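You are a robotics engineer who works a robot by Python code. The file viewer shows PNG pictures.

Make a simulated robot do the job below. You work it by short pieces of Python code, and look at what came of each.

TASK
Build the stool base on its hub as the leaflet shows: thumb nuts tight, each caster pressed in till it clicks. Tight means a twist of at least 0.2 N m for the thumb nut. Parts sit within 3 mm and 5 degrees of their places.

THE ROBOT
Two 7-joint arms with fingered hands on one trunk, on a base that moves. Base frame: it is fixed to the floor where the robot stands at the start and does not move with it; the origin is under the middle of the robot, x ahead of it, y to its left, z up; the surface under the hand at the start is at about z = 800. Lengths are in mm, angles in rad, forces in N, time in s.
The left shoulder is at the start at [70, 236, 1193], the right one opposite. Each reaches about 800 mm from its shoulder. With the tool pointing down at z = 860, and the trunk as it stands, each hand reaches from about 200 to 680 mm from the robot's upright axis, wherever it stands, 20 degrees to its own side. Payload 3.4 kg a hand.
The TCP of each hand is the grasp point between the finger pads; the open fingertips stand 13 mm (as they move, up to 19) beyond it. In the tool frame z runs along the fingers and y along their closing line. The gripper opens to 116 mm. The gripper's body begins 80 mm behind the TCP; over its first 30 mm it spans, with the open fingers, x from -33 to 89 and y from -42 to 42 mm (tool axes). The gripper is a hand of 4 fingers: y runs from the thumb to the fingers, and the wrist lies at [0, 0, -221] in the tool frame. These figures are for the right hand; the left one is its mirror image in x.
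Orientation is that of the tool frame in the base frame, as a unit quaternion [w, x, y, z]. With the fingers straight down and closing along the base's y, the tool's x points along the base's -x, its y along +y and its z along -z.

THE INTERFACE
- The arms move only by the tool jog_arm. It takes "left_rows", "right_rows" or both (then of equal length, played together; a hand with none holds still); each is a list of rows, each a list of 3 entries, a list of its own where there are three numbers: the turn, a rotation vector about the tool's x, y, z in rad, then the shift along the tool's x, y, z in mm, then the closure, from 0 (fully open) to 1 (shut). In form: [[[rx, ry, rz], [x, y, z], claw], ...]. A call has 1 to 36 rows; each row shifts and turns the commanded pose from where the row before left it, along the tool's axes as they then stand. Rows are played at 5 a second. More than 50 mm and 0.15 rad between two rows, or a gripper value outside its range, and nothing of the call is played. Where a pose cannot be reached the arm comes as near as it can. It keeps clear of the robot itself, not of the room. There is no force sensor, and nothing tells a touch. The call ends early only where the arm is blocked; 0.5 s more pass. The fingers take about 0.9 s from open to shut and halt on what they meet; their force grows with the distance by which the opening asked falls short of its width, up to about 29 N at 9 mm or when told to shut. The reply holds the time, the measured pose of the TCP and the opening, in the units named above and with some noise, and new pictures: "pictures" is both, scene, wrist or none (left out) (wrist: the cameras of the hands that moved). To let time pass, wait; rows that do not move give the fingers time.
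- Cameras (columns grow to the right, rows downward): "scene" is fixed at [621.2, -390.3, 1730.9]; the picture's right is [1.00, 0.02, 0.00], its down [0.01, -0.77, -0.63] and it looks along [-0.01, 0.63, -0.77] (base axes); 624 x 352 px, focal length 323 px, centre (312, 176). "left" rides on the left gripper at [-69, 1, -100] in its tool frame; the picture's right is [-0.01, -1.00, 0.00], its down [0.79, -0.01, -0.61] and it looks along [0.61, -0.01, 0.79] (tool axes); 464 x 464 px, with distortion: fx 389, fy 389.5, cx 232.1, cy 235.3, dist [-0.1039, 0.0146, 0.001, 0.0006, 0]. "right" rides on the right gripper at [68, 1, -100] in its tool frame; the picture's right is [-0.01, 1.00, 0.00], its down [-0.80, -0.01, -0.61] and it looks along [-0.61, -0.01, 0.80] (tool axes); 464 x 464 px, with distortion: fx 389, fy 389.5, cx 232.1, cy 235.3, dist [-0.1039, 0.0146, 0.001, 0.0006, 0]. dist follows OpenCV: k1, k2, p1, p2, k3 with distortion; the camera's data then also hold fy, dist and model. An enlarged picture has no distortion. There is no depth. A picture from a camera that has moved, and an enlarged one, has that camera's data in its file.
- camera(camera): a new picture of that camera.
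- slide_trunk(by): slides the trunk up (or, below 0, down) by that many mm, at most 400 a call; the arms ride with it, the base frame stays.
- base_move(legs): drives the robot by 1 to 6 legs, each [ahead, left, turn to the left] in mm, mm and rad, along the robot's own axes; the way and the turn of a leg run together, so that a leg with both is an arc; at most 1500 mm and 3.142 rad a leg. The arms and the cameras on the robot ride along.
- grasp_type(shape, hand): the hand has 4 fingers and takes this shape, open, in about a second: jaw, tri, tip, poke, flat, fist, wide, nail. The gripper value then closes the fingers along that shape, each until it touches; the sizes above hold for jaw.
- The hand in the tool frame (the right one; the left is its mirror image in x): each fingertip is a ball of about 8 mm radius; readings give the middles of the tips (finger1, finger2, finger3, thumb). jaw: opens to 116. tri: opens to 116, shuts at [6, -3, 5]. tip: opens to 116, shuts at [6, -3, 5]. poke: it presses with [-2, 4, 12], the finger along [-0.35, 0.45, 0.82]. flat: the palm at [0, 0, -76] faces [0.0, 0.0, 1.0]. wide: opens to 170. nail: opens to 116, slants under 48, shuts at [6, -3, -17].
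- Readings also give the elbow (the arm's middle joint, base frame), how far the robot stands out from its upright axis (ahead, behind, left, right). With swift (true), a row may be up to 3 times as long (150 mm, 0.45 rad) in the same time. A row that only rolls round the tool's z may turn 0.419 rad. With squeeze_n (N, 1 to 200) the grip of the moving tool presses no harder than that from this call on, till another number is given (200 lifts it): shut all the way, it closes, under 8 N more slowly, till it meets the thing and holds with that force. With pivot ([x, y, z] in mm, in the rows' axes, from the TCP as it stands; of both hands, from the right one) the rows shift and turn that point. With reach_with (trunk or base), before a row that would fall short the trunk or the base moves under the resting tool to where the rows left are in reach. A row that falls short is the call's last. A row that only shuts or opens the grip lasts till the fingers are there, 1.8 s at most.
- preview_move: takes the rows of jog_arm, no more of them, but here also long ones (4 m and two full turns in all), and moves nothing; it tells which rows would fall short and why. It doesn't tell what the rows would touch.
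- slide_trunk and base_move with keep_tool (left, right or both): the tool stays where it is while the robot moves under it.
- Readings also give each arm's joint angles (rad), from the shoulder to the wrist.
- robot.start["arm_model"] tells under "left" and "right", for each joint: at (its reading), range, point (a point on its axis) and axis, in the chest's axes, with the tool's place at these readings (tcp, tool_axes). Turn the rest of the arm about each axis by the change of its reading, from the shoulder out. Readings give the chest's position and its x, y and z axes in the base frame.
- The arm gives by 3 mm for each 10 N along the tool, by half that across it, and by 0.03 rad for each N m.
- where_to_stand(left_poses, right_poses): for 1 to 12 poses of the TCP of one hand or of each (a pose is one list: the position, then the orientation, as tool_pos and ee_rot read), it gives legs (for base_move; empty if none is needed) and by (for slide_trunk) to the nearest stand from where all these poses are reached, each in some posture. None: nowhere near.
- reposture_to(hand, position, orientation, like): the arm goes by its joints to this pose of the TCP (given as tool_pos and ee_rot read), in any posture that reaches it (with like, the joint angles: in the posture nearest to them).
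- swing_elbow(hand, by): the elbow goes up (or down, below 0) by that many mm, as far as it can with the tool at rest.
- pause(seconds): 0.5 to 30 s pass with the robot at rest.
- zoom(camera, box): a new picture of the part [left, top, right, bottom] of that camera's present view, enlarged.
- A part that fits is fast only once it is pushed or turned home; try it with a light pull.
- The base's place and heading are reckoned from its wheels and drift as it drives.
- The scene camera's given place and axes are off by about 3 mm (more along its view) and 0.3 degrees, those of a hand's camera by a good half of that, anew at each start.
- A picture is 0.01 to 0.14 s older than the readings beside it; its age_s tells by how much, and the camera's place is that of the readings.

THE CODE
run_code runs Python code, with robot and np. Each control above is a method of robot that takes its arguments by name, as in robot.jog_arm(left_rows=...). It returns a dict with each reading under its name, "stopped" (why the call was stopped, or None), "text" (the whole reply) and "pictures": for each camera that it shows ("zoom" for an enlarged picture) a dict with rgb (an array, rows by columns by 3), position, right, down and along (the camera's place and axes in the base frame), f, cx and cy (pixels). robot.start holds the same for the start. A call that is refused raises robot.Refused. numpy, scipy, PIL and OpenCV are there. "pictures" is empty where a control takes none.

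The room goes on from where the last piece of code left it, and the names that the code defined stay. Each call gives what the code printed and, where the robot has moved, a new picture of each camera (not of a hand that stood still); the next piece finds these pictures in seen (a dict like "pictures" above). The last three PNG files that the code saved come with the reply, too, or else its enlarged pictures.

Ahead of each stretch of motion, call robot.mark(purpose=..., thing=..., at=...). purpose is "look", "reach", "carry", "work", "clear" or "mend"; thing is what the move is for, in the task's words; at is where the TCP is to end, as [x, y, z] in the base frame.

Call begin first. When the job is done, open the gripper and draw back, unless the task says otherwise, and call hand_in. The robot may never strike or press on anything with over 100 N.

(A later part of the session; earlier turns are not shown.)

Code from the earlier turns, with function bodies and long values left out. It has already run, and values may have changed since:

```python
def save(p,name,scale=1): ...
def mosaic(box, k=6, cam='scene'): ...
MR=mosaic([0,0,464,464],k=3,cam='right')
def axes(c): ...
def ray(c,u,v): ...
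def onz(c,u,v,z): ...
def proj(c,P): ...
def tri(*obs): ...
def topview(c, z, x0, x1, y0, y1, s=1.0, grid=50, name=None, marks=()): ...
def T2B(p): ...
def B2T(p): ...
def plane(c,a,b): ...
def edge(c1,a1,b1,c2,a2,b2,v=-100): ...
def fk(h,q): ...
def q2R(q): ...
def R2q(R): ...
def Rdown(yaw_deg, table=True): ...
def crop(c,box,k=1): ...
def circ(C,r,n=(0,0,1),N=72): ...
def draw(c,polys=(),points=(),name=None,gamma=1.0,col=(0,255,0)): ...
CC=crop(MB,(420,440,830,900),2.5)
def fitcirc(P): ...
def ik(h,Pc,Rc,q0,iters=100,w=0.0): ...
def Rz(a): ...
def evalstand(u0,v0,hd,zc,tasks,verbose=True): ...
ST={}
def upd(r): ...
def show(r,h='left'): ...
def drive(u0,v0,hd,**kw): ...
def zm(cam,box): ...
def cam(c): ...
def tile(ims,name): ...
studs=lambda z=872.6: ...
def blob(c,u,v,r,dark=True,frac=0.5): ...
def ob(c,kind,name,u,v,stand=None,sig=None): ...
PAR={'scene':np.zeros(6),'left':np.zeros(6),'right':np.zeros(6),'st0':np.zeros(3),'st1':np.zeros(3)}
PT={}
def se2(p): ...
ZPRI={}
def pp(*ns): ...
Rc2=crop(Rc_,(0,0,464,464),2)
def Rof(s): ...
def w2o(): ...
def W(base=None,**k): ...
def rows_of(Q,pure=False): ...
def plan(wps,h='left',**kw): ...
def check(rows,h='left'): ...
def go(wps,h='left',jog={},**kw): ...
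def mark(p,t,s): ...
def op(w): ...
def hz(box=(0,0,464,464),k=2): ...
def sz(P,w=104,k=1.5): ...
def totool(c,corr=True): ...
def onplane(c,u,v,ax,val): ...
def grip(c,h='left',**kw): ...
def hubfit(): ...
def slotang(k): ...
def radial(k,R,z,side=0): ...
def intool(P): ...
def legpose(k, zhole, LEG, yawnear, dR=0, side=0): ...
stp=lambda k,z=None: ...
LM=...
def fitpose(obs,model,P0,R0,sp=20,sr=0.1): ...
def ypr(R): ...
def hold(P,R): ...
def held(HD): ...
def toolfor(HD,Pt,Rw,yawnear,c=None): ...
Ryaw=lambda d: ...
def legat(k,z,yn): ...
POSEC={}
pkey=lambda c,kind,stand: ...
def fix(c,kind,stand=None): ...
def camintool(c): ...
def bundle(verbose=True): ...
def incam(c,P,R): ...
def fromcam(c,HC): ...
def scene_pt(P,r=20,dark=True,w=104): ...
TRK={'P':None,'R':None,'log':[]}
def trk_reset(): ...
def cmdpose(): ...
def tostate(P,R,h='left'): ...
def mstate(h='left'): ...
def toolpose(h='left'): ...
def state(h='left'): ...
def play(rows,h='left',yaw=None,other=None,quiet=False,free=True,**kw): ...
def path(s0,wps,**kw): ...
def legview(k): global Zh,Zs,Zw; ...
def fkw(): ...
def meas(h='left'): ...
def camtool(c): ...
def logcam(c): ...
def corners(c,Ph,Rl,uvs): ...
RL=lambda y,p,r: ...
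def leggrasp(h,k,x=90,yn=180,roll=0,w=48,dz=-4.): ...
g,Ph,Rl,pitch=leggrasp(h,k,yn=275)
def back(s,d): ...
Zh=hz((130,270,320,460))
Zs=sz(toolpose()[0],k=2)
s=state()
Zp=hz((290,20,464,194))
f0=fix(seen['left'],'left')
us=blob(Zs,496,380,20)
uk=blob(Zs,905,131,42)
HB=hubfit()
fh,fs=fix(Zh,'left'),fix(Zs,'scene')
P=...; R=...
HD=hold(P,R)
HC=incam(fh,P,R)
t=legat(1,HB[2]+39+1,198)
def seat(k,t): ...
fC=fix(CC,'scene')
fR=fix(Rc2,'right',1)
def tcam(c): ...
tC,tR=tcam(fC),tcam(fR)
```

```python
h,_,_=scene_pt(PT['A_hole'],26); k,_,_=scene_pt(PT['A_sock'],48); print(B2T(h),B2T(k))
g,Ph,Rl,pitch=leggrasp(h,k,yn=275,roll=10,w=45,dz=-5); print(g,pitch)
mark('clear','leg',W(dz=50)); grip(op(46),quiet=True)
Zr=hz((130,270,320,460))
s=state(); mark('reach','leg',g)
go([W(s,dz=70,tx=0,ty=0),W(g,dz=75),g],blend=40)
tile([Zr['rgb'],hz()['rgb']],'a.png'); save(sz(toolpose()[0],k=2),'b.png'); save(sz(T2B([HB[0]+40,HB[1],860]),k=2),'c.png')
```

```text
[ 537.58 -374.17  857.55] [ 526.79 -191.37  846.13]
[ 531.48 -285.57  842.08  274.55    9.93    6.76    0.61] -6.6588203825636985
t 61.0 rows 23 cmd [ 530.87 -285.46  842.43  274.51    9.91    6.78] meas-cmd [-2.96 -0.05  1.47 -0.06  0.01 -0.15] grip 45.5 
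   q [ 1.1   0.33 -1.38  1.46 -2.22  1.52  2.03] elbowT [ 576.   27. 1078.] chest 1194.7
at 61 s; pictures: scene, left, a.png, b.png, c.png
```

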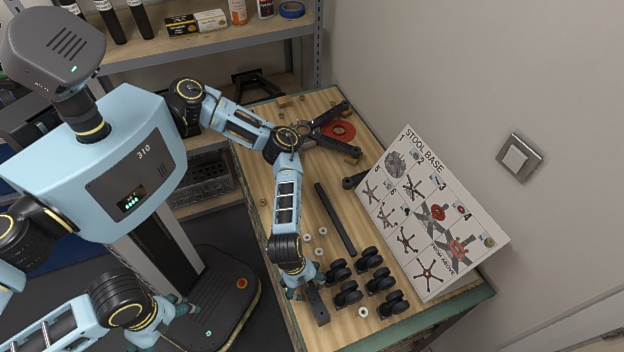

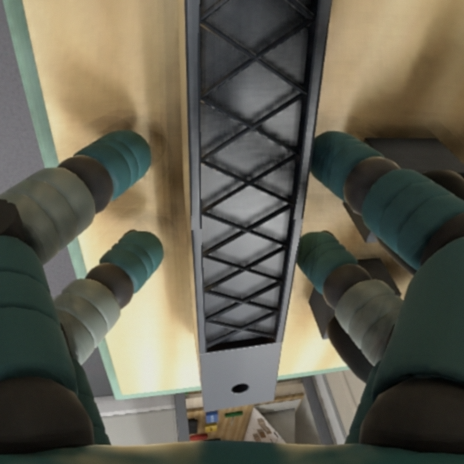

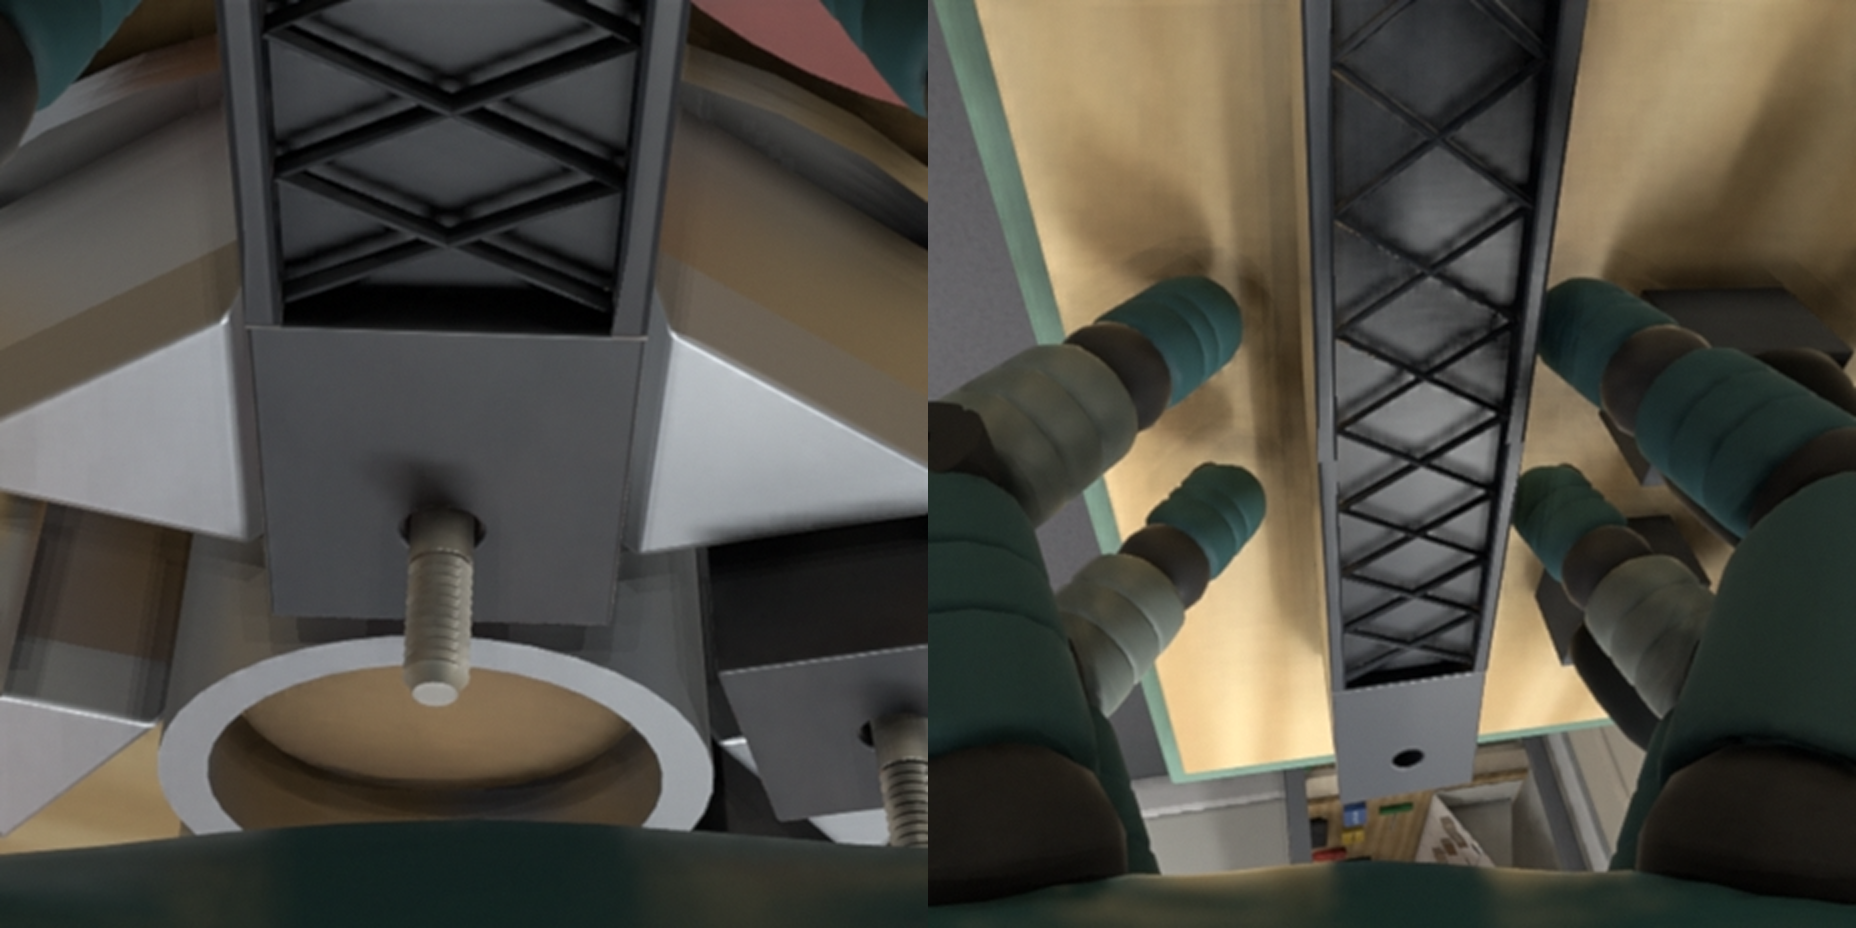

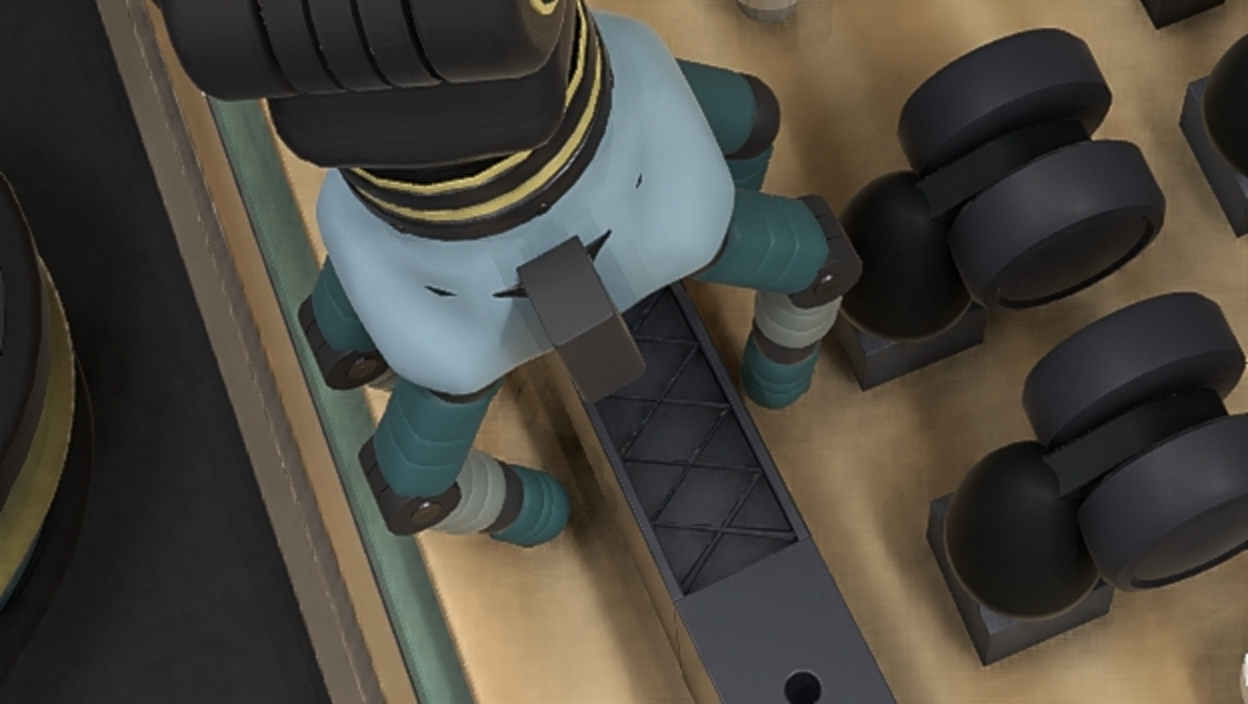

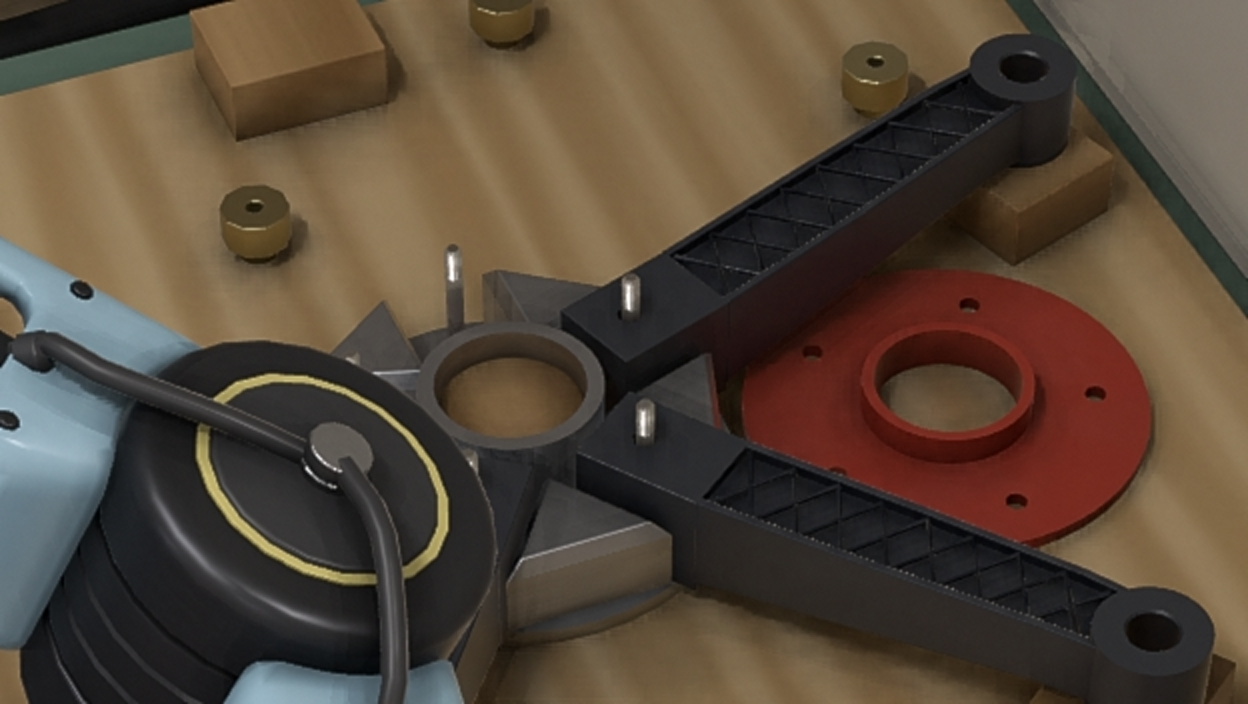

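```python
s=state(); play(rows_of(np.array([s,W(s,du=2,c=op(38))]))+[[[0,0,0],[0,0,0],1.0]]); print(ST['left_fingertips'])
Zh=hz((130,270,320,460)); save(Zh,'a.png'); logcam(Zh)
Zs=sz(toolpose()[0]+T2B([0,-40,0]),k=2); save(Zs,'b.png')
```

```text
t 63.2 rows 2 cmd [ 532.97 -285.46  842.53  274.51    9.91    6.78] meas-cmd [ 0.76  0.08  0.37 -0.21 -0.01 -0.01] grip 28.7 
   q [ 1.1   0.34 -1.38  1.46 -2.22  1.51  2.02] elbowT [ 578.   30. 1076.] chest 1194.7
[[-18.6, 22.7, 4.5], [18.6, 22.6, 5.0], [19.5, -20.7, 3.6], [-19.0, -19.8, 4.0]]
at 63 s; pictures: scene, left, a.png, b.png
```

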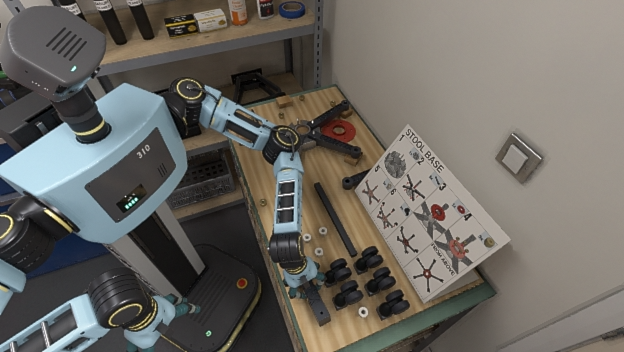

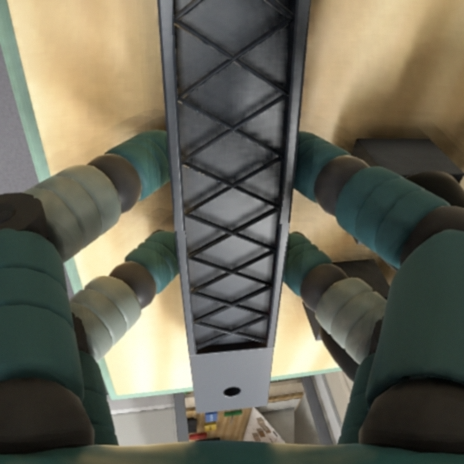

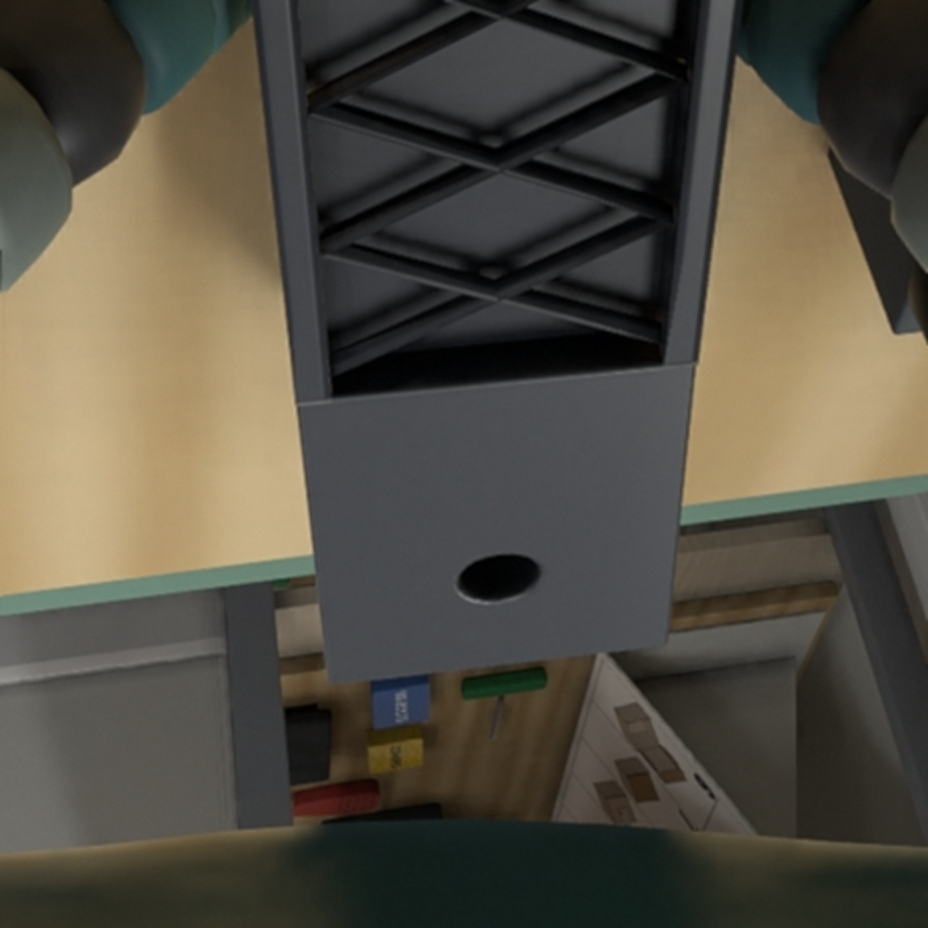

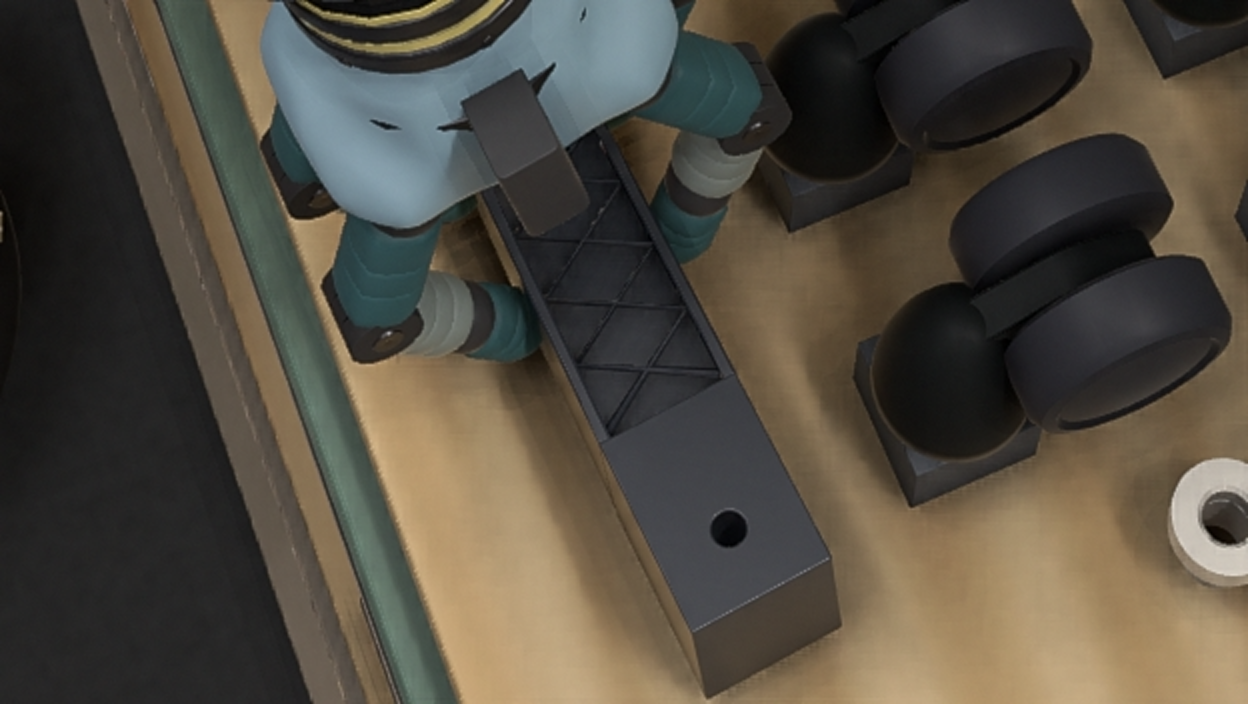

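```python
fh,fs=fix(Zh,'left'),fix(Zs,'scene'); us=blob(Zs,729,528,32)
P,R=fitpose([(fh,'hole',498.5,578.5),(fh,'c1',329,683),(fh,'c2',666,645),(fh,'r1',297,404),(fh,'r2',698,362),(fs,'hole',*us),(fs,'c1',693,633),(fs,'c2',831,557),(fs,'b1',707,698),(fs,'b2',842,626)],LM,Ph,Rl,sr=0.01)
print(B2T(P),ypr(R)); HD=hold(P,R); print(HD[0])
t=legat(5,HB[2]+39+5,270); print(t)
s=state(); mark('carry','leg',legat(5,861,270))
go([W(s,z=t[2]+25),W(t,dz=25),t],blend=45)
legview(5)
```

```text
fit resid [0.7 1.5 1.8 1.8 1.5 1.7 1.6 1.6 0.3 0.3]
[ 538.06 -374.01  858.96] [93.34  7.19 -2.33]
[89.93 -0.93 -6.  ]
[742.06 438.31 915.84 270.16   7.65  -0.52   1.  ]
t 69.3 rows 24 cmd [742.01 438.33 916.07 270.15   7.64  -0.53] meas-cmd [ 0.37 -0.27  0.33 -0.07  0.03 -0.13] grip 28.7 
   q [ 1.17  2.36 -1.7   1.67 -1.33  1.    0.11] elbowT [ 431.  435. 1260.] chest 1192.2
at 69 s; pictures: scene, left, a.png, b.png
```

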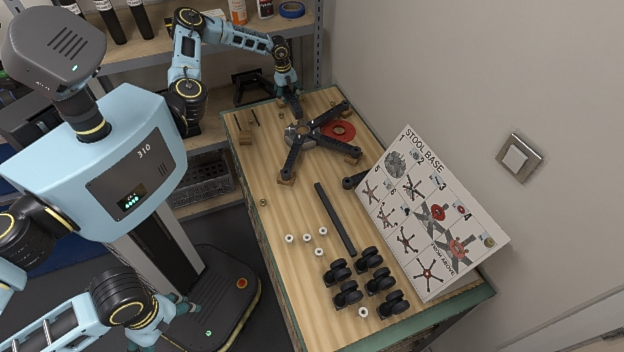

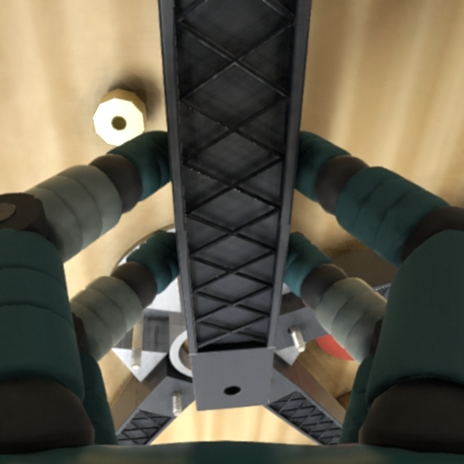

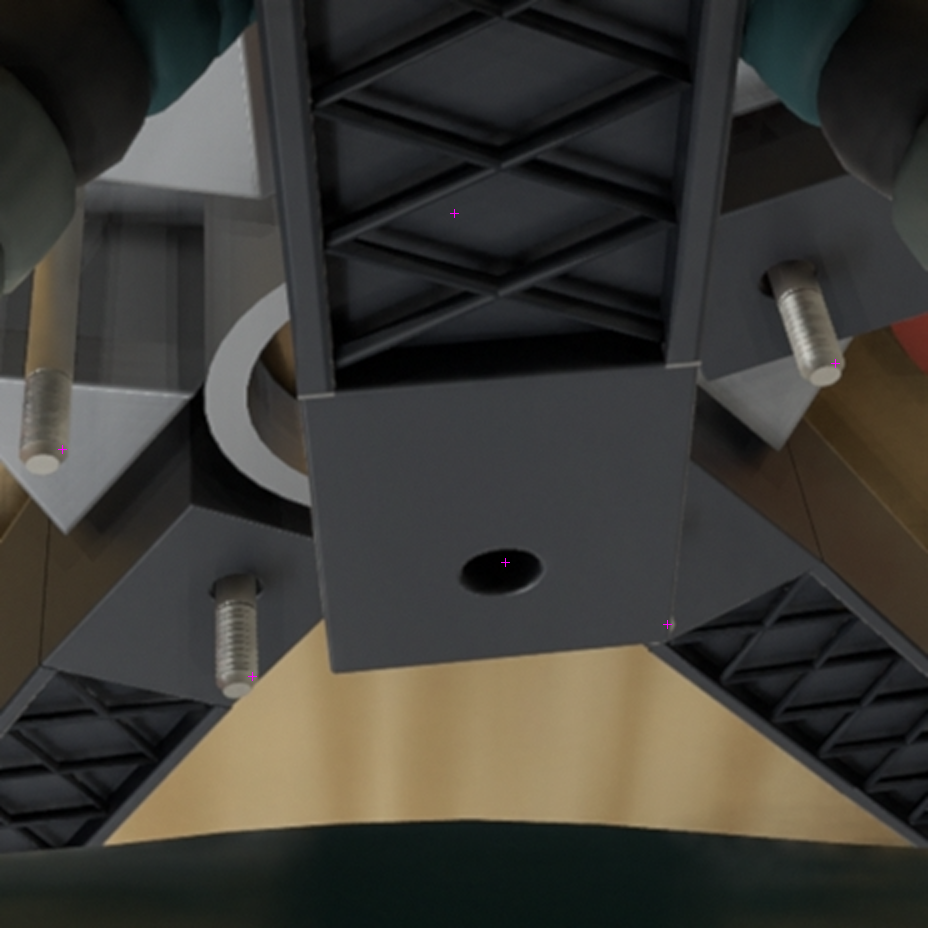

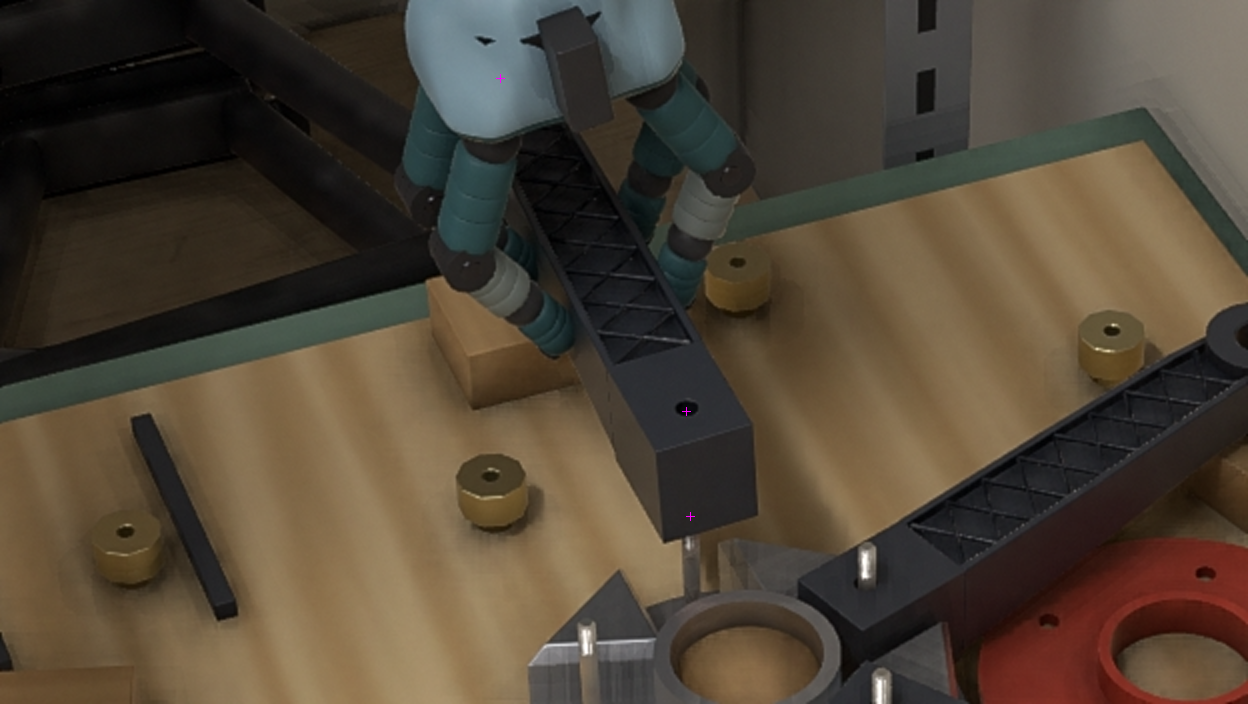

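```python
for n,uv in [('stud4',(42,463)),('stud1',(825,375)),('stud3',(236,690))]: ob(Zh,'left',n,*uv)
Zp=hz((70,70,170,170)); uv=blob(Zp,*proj(fix(Zp,'left'),onz(fix(seen['left'],'left'),119,123,835)),95); ob(Zp,'left','N3',*uv); print(uv)
us=blob(Zs,687,407,20)
for n,uv in [('N4',(737,262)),('N5',(1111,330))]: ob(Zs,'scene',n,*blob(Zs,*uv,14),sig=0.0003); ZPRI[n]=(835.3,0.5)
bundle(); HB=hubfit(); logcam(Zh); pp('N1','N2','N3','N4','N5'); print(POSEC[pkey(Zh,'left',1)]*[1,1,1,1e3,1e3,1e3],PAR['left']*[1,1,1,1e3,1e3,1e3])
fh,fs=fix(Zh,'left'),fix(Zs,'scene')
P,R=fitpose([(fh,'hole',501.5,572),(fh,'c1',332,673),(fh,'c2',669,641),(fh,'r1',299,397),(fh,'r2',700,364),(fs,'hole',*us),(fs,'c1',656,451),(fs,'c2',751,424),(fs,'b1',664,542),(fs,'b2',758,514)],LM,*held(HD),sr=0.015)
print(B2T(P),ypr(R),slotang(5),'bottom',B2T(P+R@[0,0,-39]),'stud',radial(5,HB[4],HB[2]))
HD=hold(P,R); HC=incam(fh,P,R)
t=legat(5,HB[2]+39+1,270); print(t-state())
save(Zp,'c.png')
```

```text
(464.8266312789968, 504.20829347076915)
rms mm 0.22 worst [('N2', 'scene', 0.87), ('Br2L', 'scene', 0.82), ('Bcorner_top', 'scene', 0.67)]
hub [742.35 296.41 877.08  18.3   51.99] rms 0.15722566813380243
   N1 [499.17  38.13 834.88]
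   N2 [572.2  462.61 834.34]
   N3 [700.02 441.89 834.97]
   N4 [824.46 523.08 835.3 ]
   N5 [937.34 433.2  835.3 ]
[ 0.66 -0.64  1.35  1.55  1.3  -0.94] [ 0.68 -1.17 -0.03  0.26 -0.17 -0.36]
  fit resid [0.4 0.9 0.9 1.4 1.1 1.3 0.4 2.  0.4 0.7]
[743.33 349.64 921.38] [90.54 -0.82 -1.69] -269.70325497336984 bottom [744.48 350.21 882.4 ] stud [742.08 348.39 877.08]
[-1.05 -1.33 -5.56 -0.14 -1.69  0.84  0.  ]
at 69 s; pictures: c.png
```

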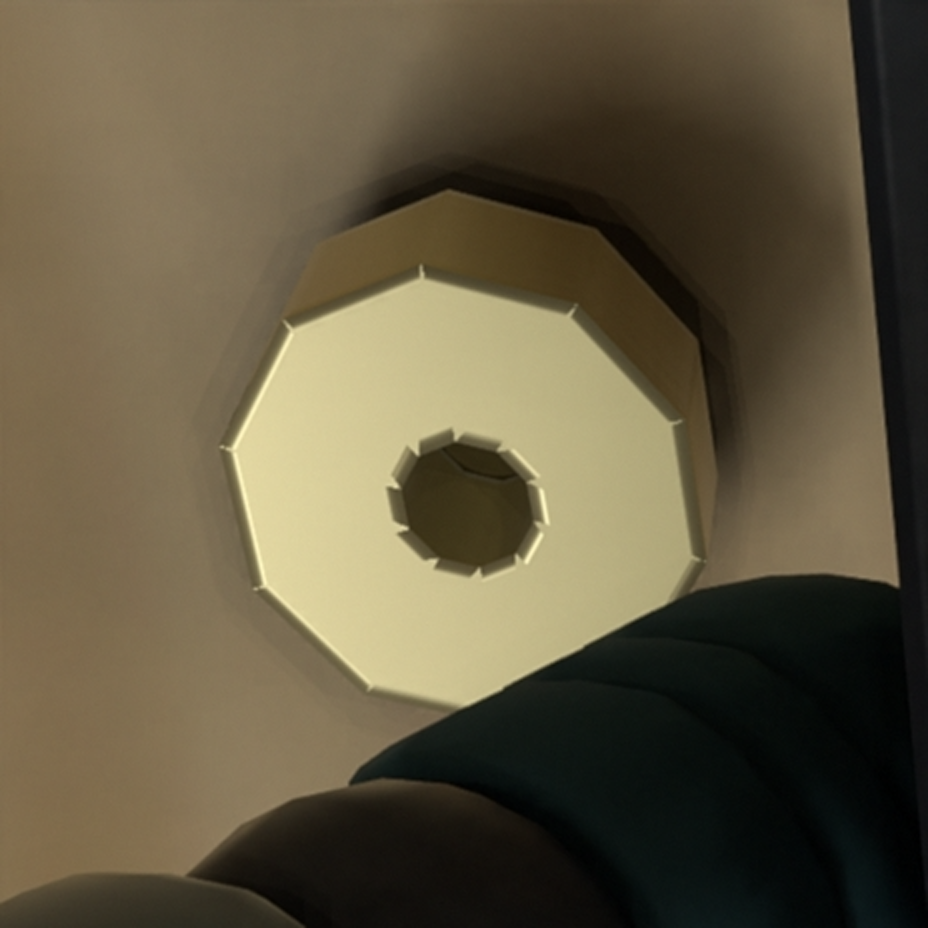

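```python
seat(5,t); legview(5)
```

```text
t 70.5 rows 4 cmd [741.02 437.   901.67 270.     5.95   0.28] meas-cmd [0.71 0.03 0.23 0.22 0.16 0.24] grip 29.1 
   q [ 1.18  2.32 -1.74  1.63 -1.31  1.    0.09] elbowT [ 438.  432. 1251.] chest 1192.2
hole in picture (499.7573418674699, 570.9000376506024) (499.6007339913946, 570.9172994178689)
t 72.0 rows 5 cmd [741.02 437.   854.6  270.     5.95   0.28] meas-cmd [-3.1   1.55 21.    0.52  1.1   0.87] grip 32.3 
   q [ 1.25  2.27 -1.86  1.57 -1.32  0.93  0.07] elbowT [ 447.  432. 1235.] chest 1194.1
at 72 s; pictures: scene, right, left, a.png, b.png
```

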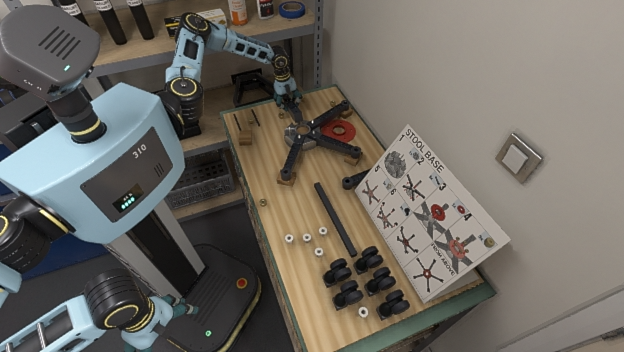

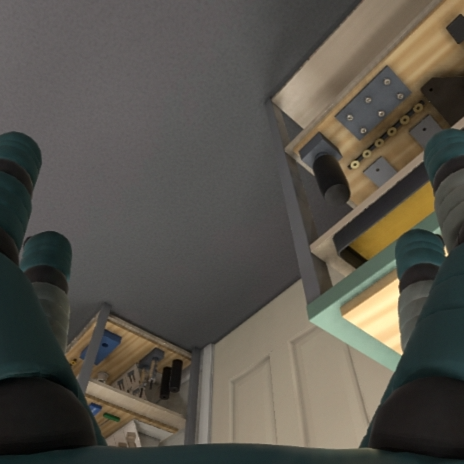

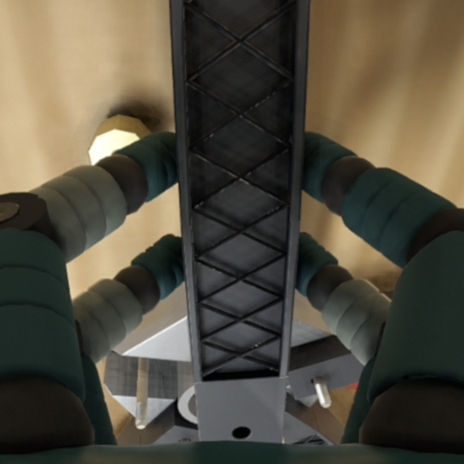

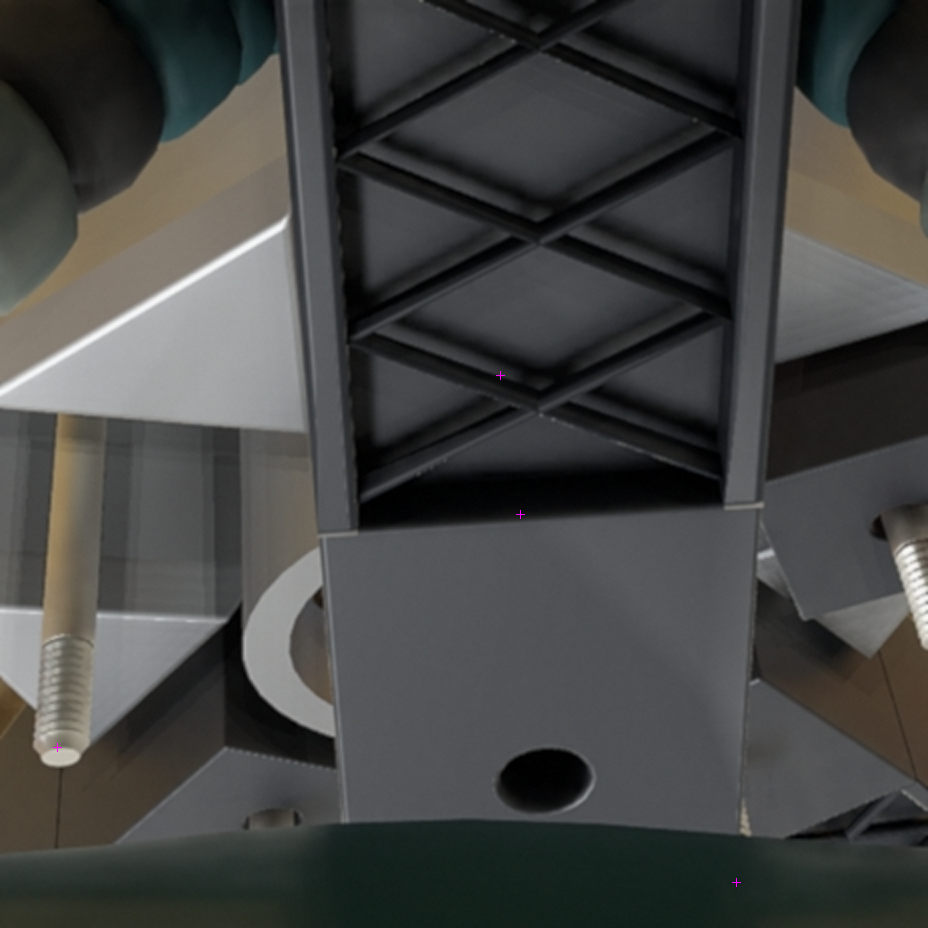

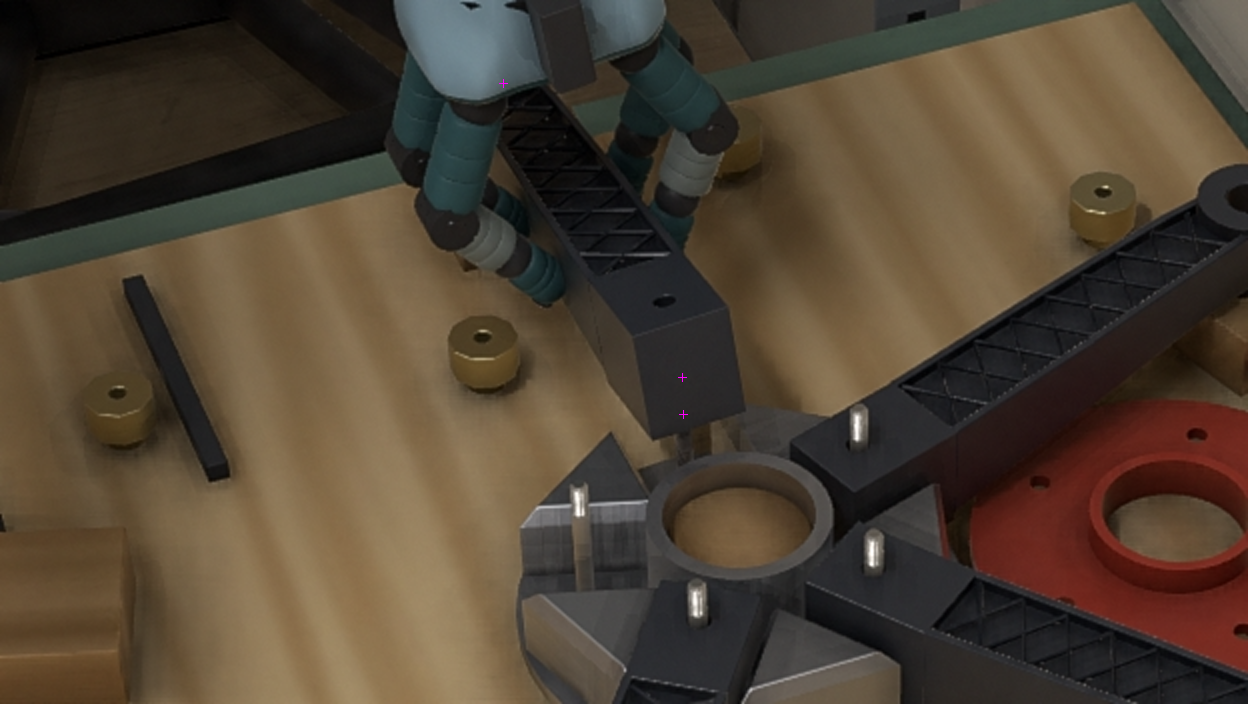

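```python
for n,uv in [('stud4',(60,756))]: pass
fh,fs=fix(Zh,'left'),fix(Zs,'scene'); us=blob(Zs,664,300,20)
P0,R0=held(HD)
P,R=fitpose([(fh,'hole',545,780),(fh,'r1',319,534),(fh,'r2',762,504),(fs,'hole',*us),(fs,'c1',634,336),(fs,'c2',724,307),(fs,'b1',652,441),(fs,'b2',745,412)],LM,P0+[0,0,40],R0,sr=0.3,sp=50)
print(B2T(P),ypr(R),'bottom',B2T(P+R@[0,0,-39]),'sock top',B2T(P+R@LM['sock']),'stud',radial(5,HB[4],HB[2]))
print('stud tip in leg frame',R.T@(stp(5)-P))
Pt,Rt=camtool(Zh); print(tostate(Pt,Rt),mstate(),state()); print('tips in leg frame',[R.T@(Pt+Rt@np.array(p)-P) for p in ST['left_fingertips']])
print(ST['robot x, y, heading'],ST['chest axes'],ST['chest position'])
draw(fs,points=[stp(k) for k in range(1,5)]+[P+R@np.array(v) for v in LM.values()],name='a.png',gamma=0.7)
```

```text
fit resid [2.3 1.2 0.8 1.7 0.7 3.7 1.4 1.3]
[739.94 354.88 905.09] [89.73 12.63 -2.36] bottom [741.51 346.35 867.06] sock top [740.39 536.01 874.63] stud [742.08 348.39 877.08]
stud tip in leg frame [ -0.2   -0.98 -28.82]
[738.01 438.8  876.   270.49   7.13   1.2    1.  ] [737.92 438.55 875.6  270.51   7.05   1.14   1.  ] [741.02 437.   854.6  270.     5.95   0.28   1.  ]
tips in leg frame [array([107.15,  21.3 , -10.35]), array([ 70.6 ,  20.54, -17.29]), array([ 70.05, -20.61, -15.08]), array([107.1 , -19.2 ,  -8.61])]
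[109.4, 124.0, -0.463] [[0.8955, -0.4451, 0.0022], [0.4451, 0.8955, 0.0053], [-0.0043, -0.0038, 1.0]] [102.0, 119.9, 1194.1]
at 72 s; pictures: a.png
```

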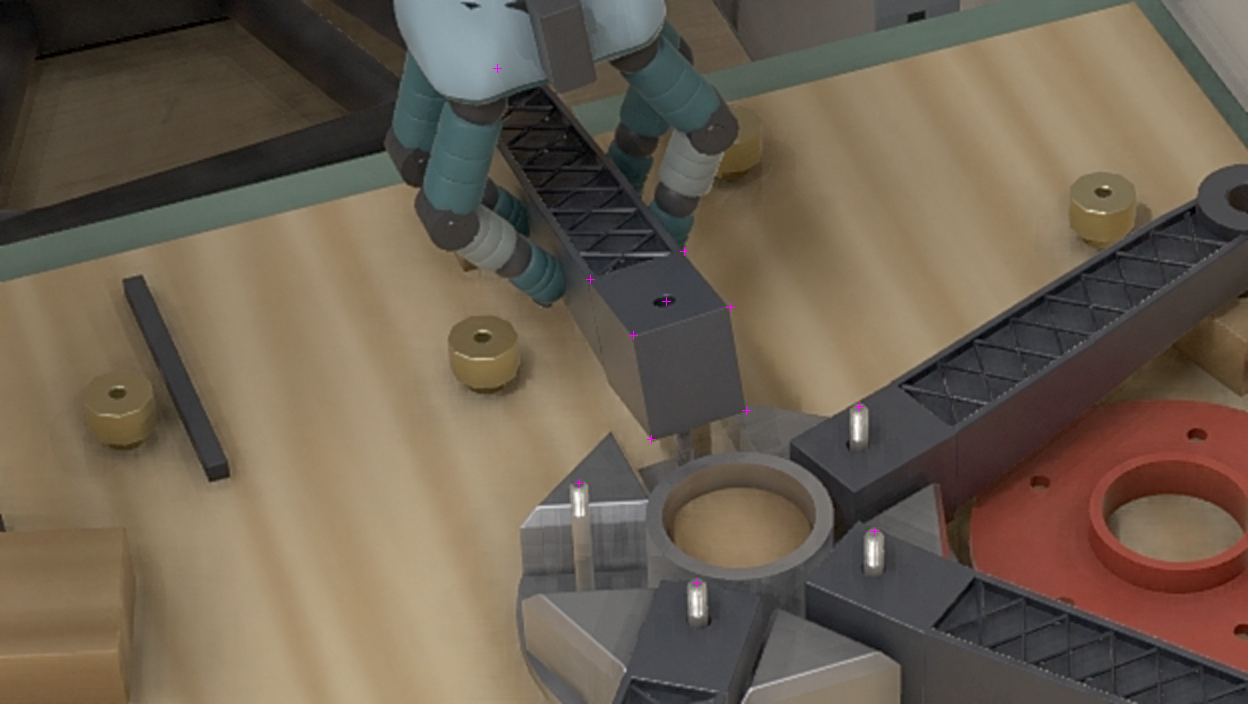

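```python
s=state(); mark('mend','leg',W(s,z=896))
go(W(s,u=740,v=438,z=879,tx=6.5,ty=0.6,yaw=270.2),vmax=12,jog=dict(free=False))
print(ST['chest position'],ST['left_fingertips'])
legview(5)
```

```text
t 73.1 rows 3 cmd [740.  438.  879.  270.2   6.5   0.6] meas-cmd [-1.83  1.64  1.3   0.14  0.27  0.31] grip 31.4 
   q [ 1.22  2.3  -1.82  1.61 -1.32  0.94  0.08] elbowT [ 444.  436. 1242.] chest 1194.3
[108.1, 125.2, 1194.3] [[-19.1, 20.7, 3.9], [19.3, 20.0, 2.9], [19.0, -22.3, 4.4], [-19.3, -21.6, 2.8]]
at 73 s; pictures: scene, right, left, a.png, b.png
```

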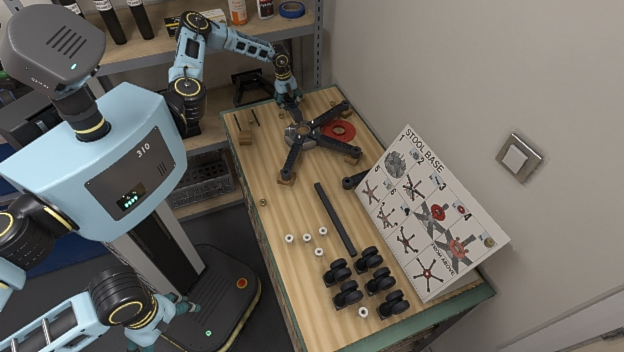

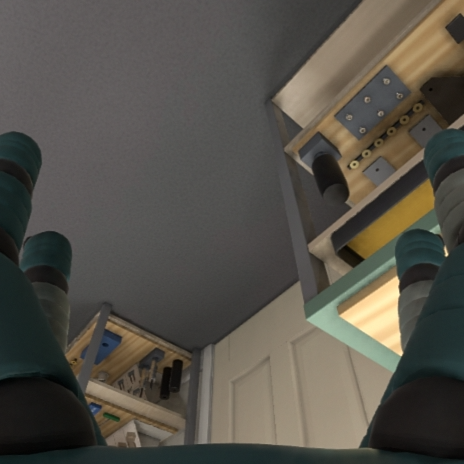

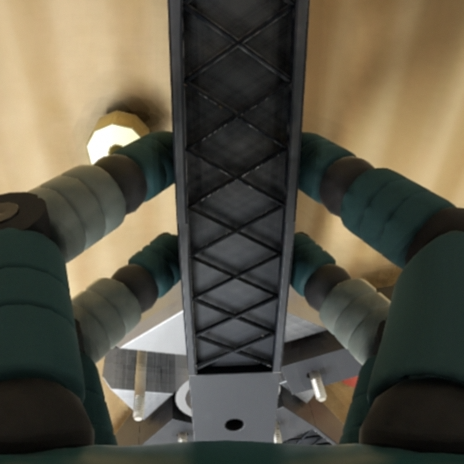

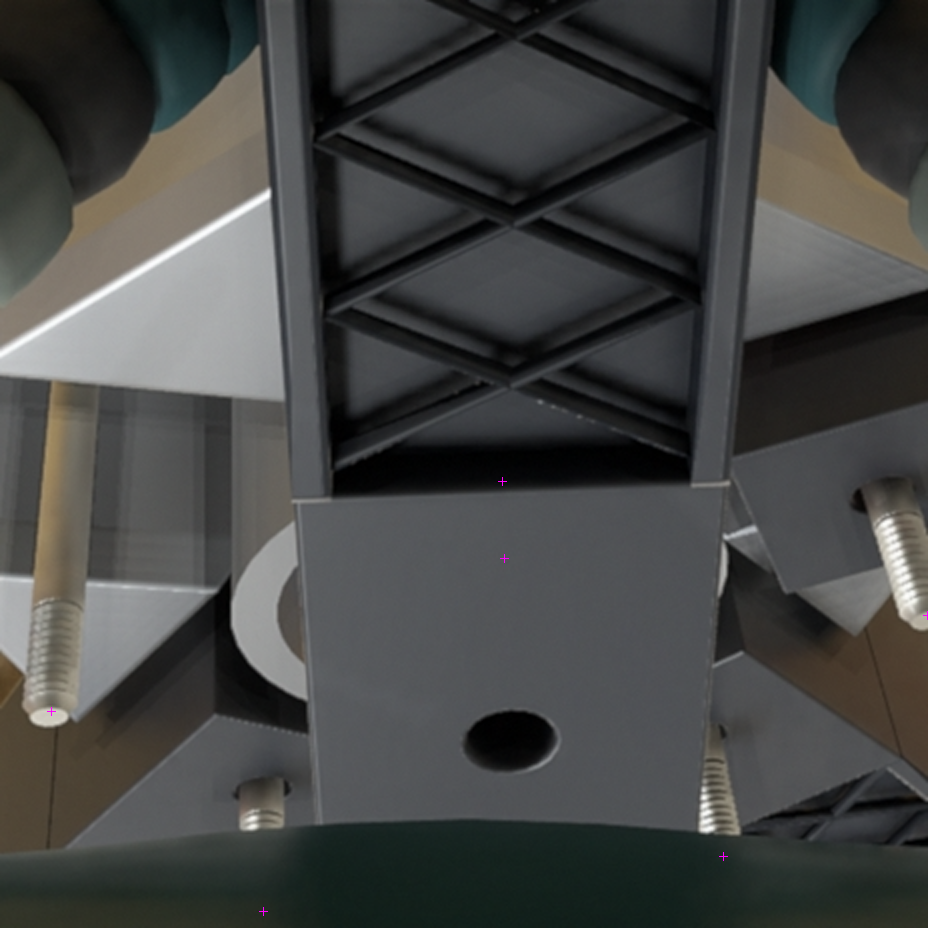

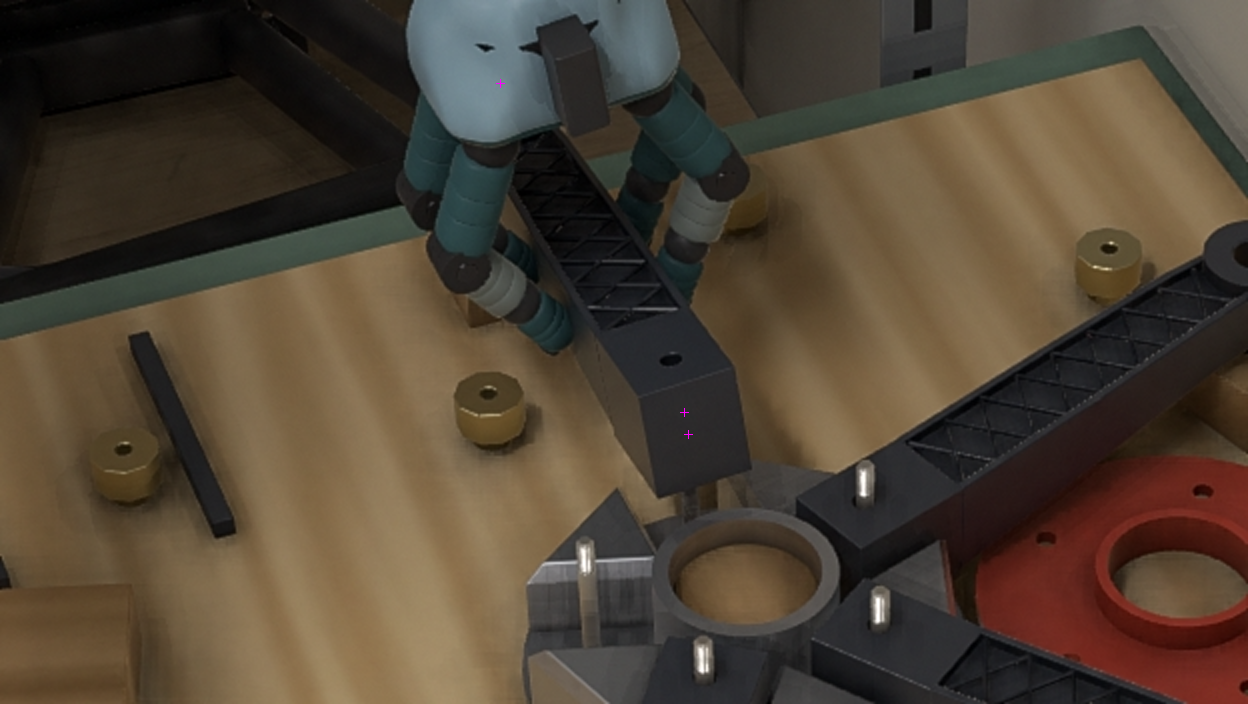

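```python
fh,fs=fix(Zh,'left'),fix(Zs,'scene'); us=blob(Zs,670,359,20)
P,R=fitpose([(fh,'hole',511,741),(fh,'r1',294,501),(fh,'r2',730,483),(fs,'hole',*us),(fs,'c1',640,395),(fs,'c2',731,366),(fs,'b1',657,498),(fs,'b2',751,468)],LM,P,R,sr=0.1,sp=50)
print(B2T(P),ypr(R),'bottom',B2T(P+R@[0,0,-39]),'stud tip in leg frame',R.T@(stp(5)-P))
HD=hold(P,R); HC=incam(fh,P,R)
piv=np.array([0,0,-34.]); y0=ypr(R); y1=np.array([slotang(5)+360,0,0]); p0=B2T(P+R@piv); p1=radial(5,HB[4],p0[2])
Q=[state()]
for f,dz in [(0.25,0),(0.5,0),(0.75,0),(1,0.5),(1,3),(1,7),(1,HB[2]+5+2.5-p0[2])]:
    Rw=RL(*(y0+(y1-y0)*f)); pp_=p0+(p1-p0)*f+[0,0,dz]
    Q.append(toolfor(HD,pp_-B2T(Rw@piv),Rw,270))
Q=np.array(Q); print(Q)
rows=rows_of(Q)
if check(rows): play(rows)
legview(5)
```

```text
fit resid [0.8 1.4 1.4 0.8 1.3 2.4 1.  0.6]
[739.4  354.07 905.24] [89.06 10.74 -3.37] bottom [741.57 346.77 866.99] stud tip in leg frame [ -0.28  -1.09 -28.84]
[[740.   438.   879.   270.2    6.5    0.6    1.  ]
 [740.05 437.73 883.26 270.08   5.71  -2.11   1.  ]
 [740.11 437.26 887.49 270.04   4.9   -4.82   1.  ]
 [740.18 436.6  891.68 270.08   4.07  -7.52   1.  ]
 [740.26 435.74 896.32 270.2    3.23 -10.21   1.  ]
 [740.26 435.74 898.82 270.2    3.23 -10.21   1.  ]
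 [740.26 435.74 902.82 270.2    3.23 -10.21   1.  ]
 [740.26 435.74 908.5  270.2    3.23 -10.21   1.  ]]
t 74.8 rows 7 cmd [740.25 435.63 908.56 270.2    3.24 -10.21] meas-cmd [-0.39 -0.19 -0.16 -0.01  0.3  -0.08] grip 31.1 
   q [ 1.03  2.27 -1.66  1.72 -1.49  1.03  0.33] elbowT [ 458.  423. 1273.] chest 1195.1
at 75 s; pictures: scene, left, a.png, b.png
```

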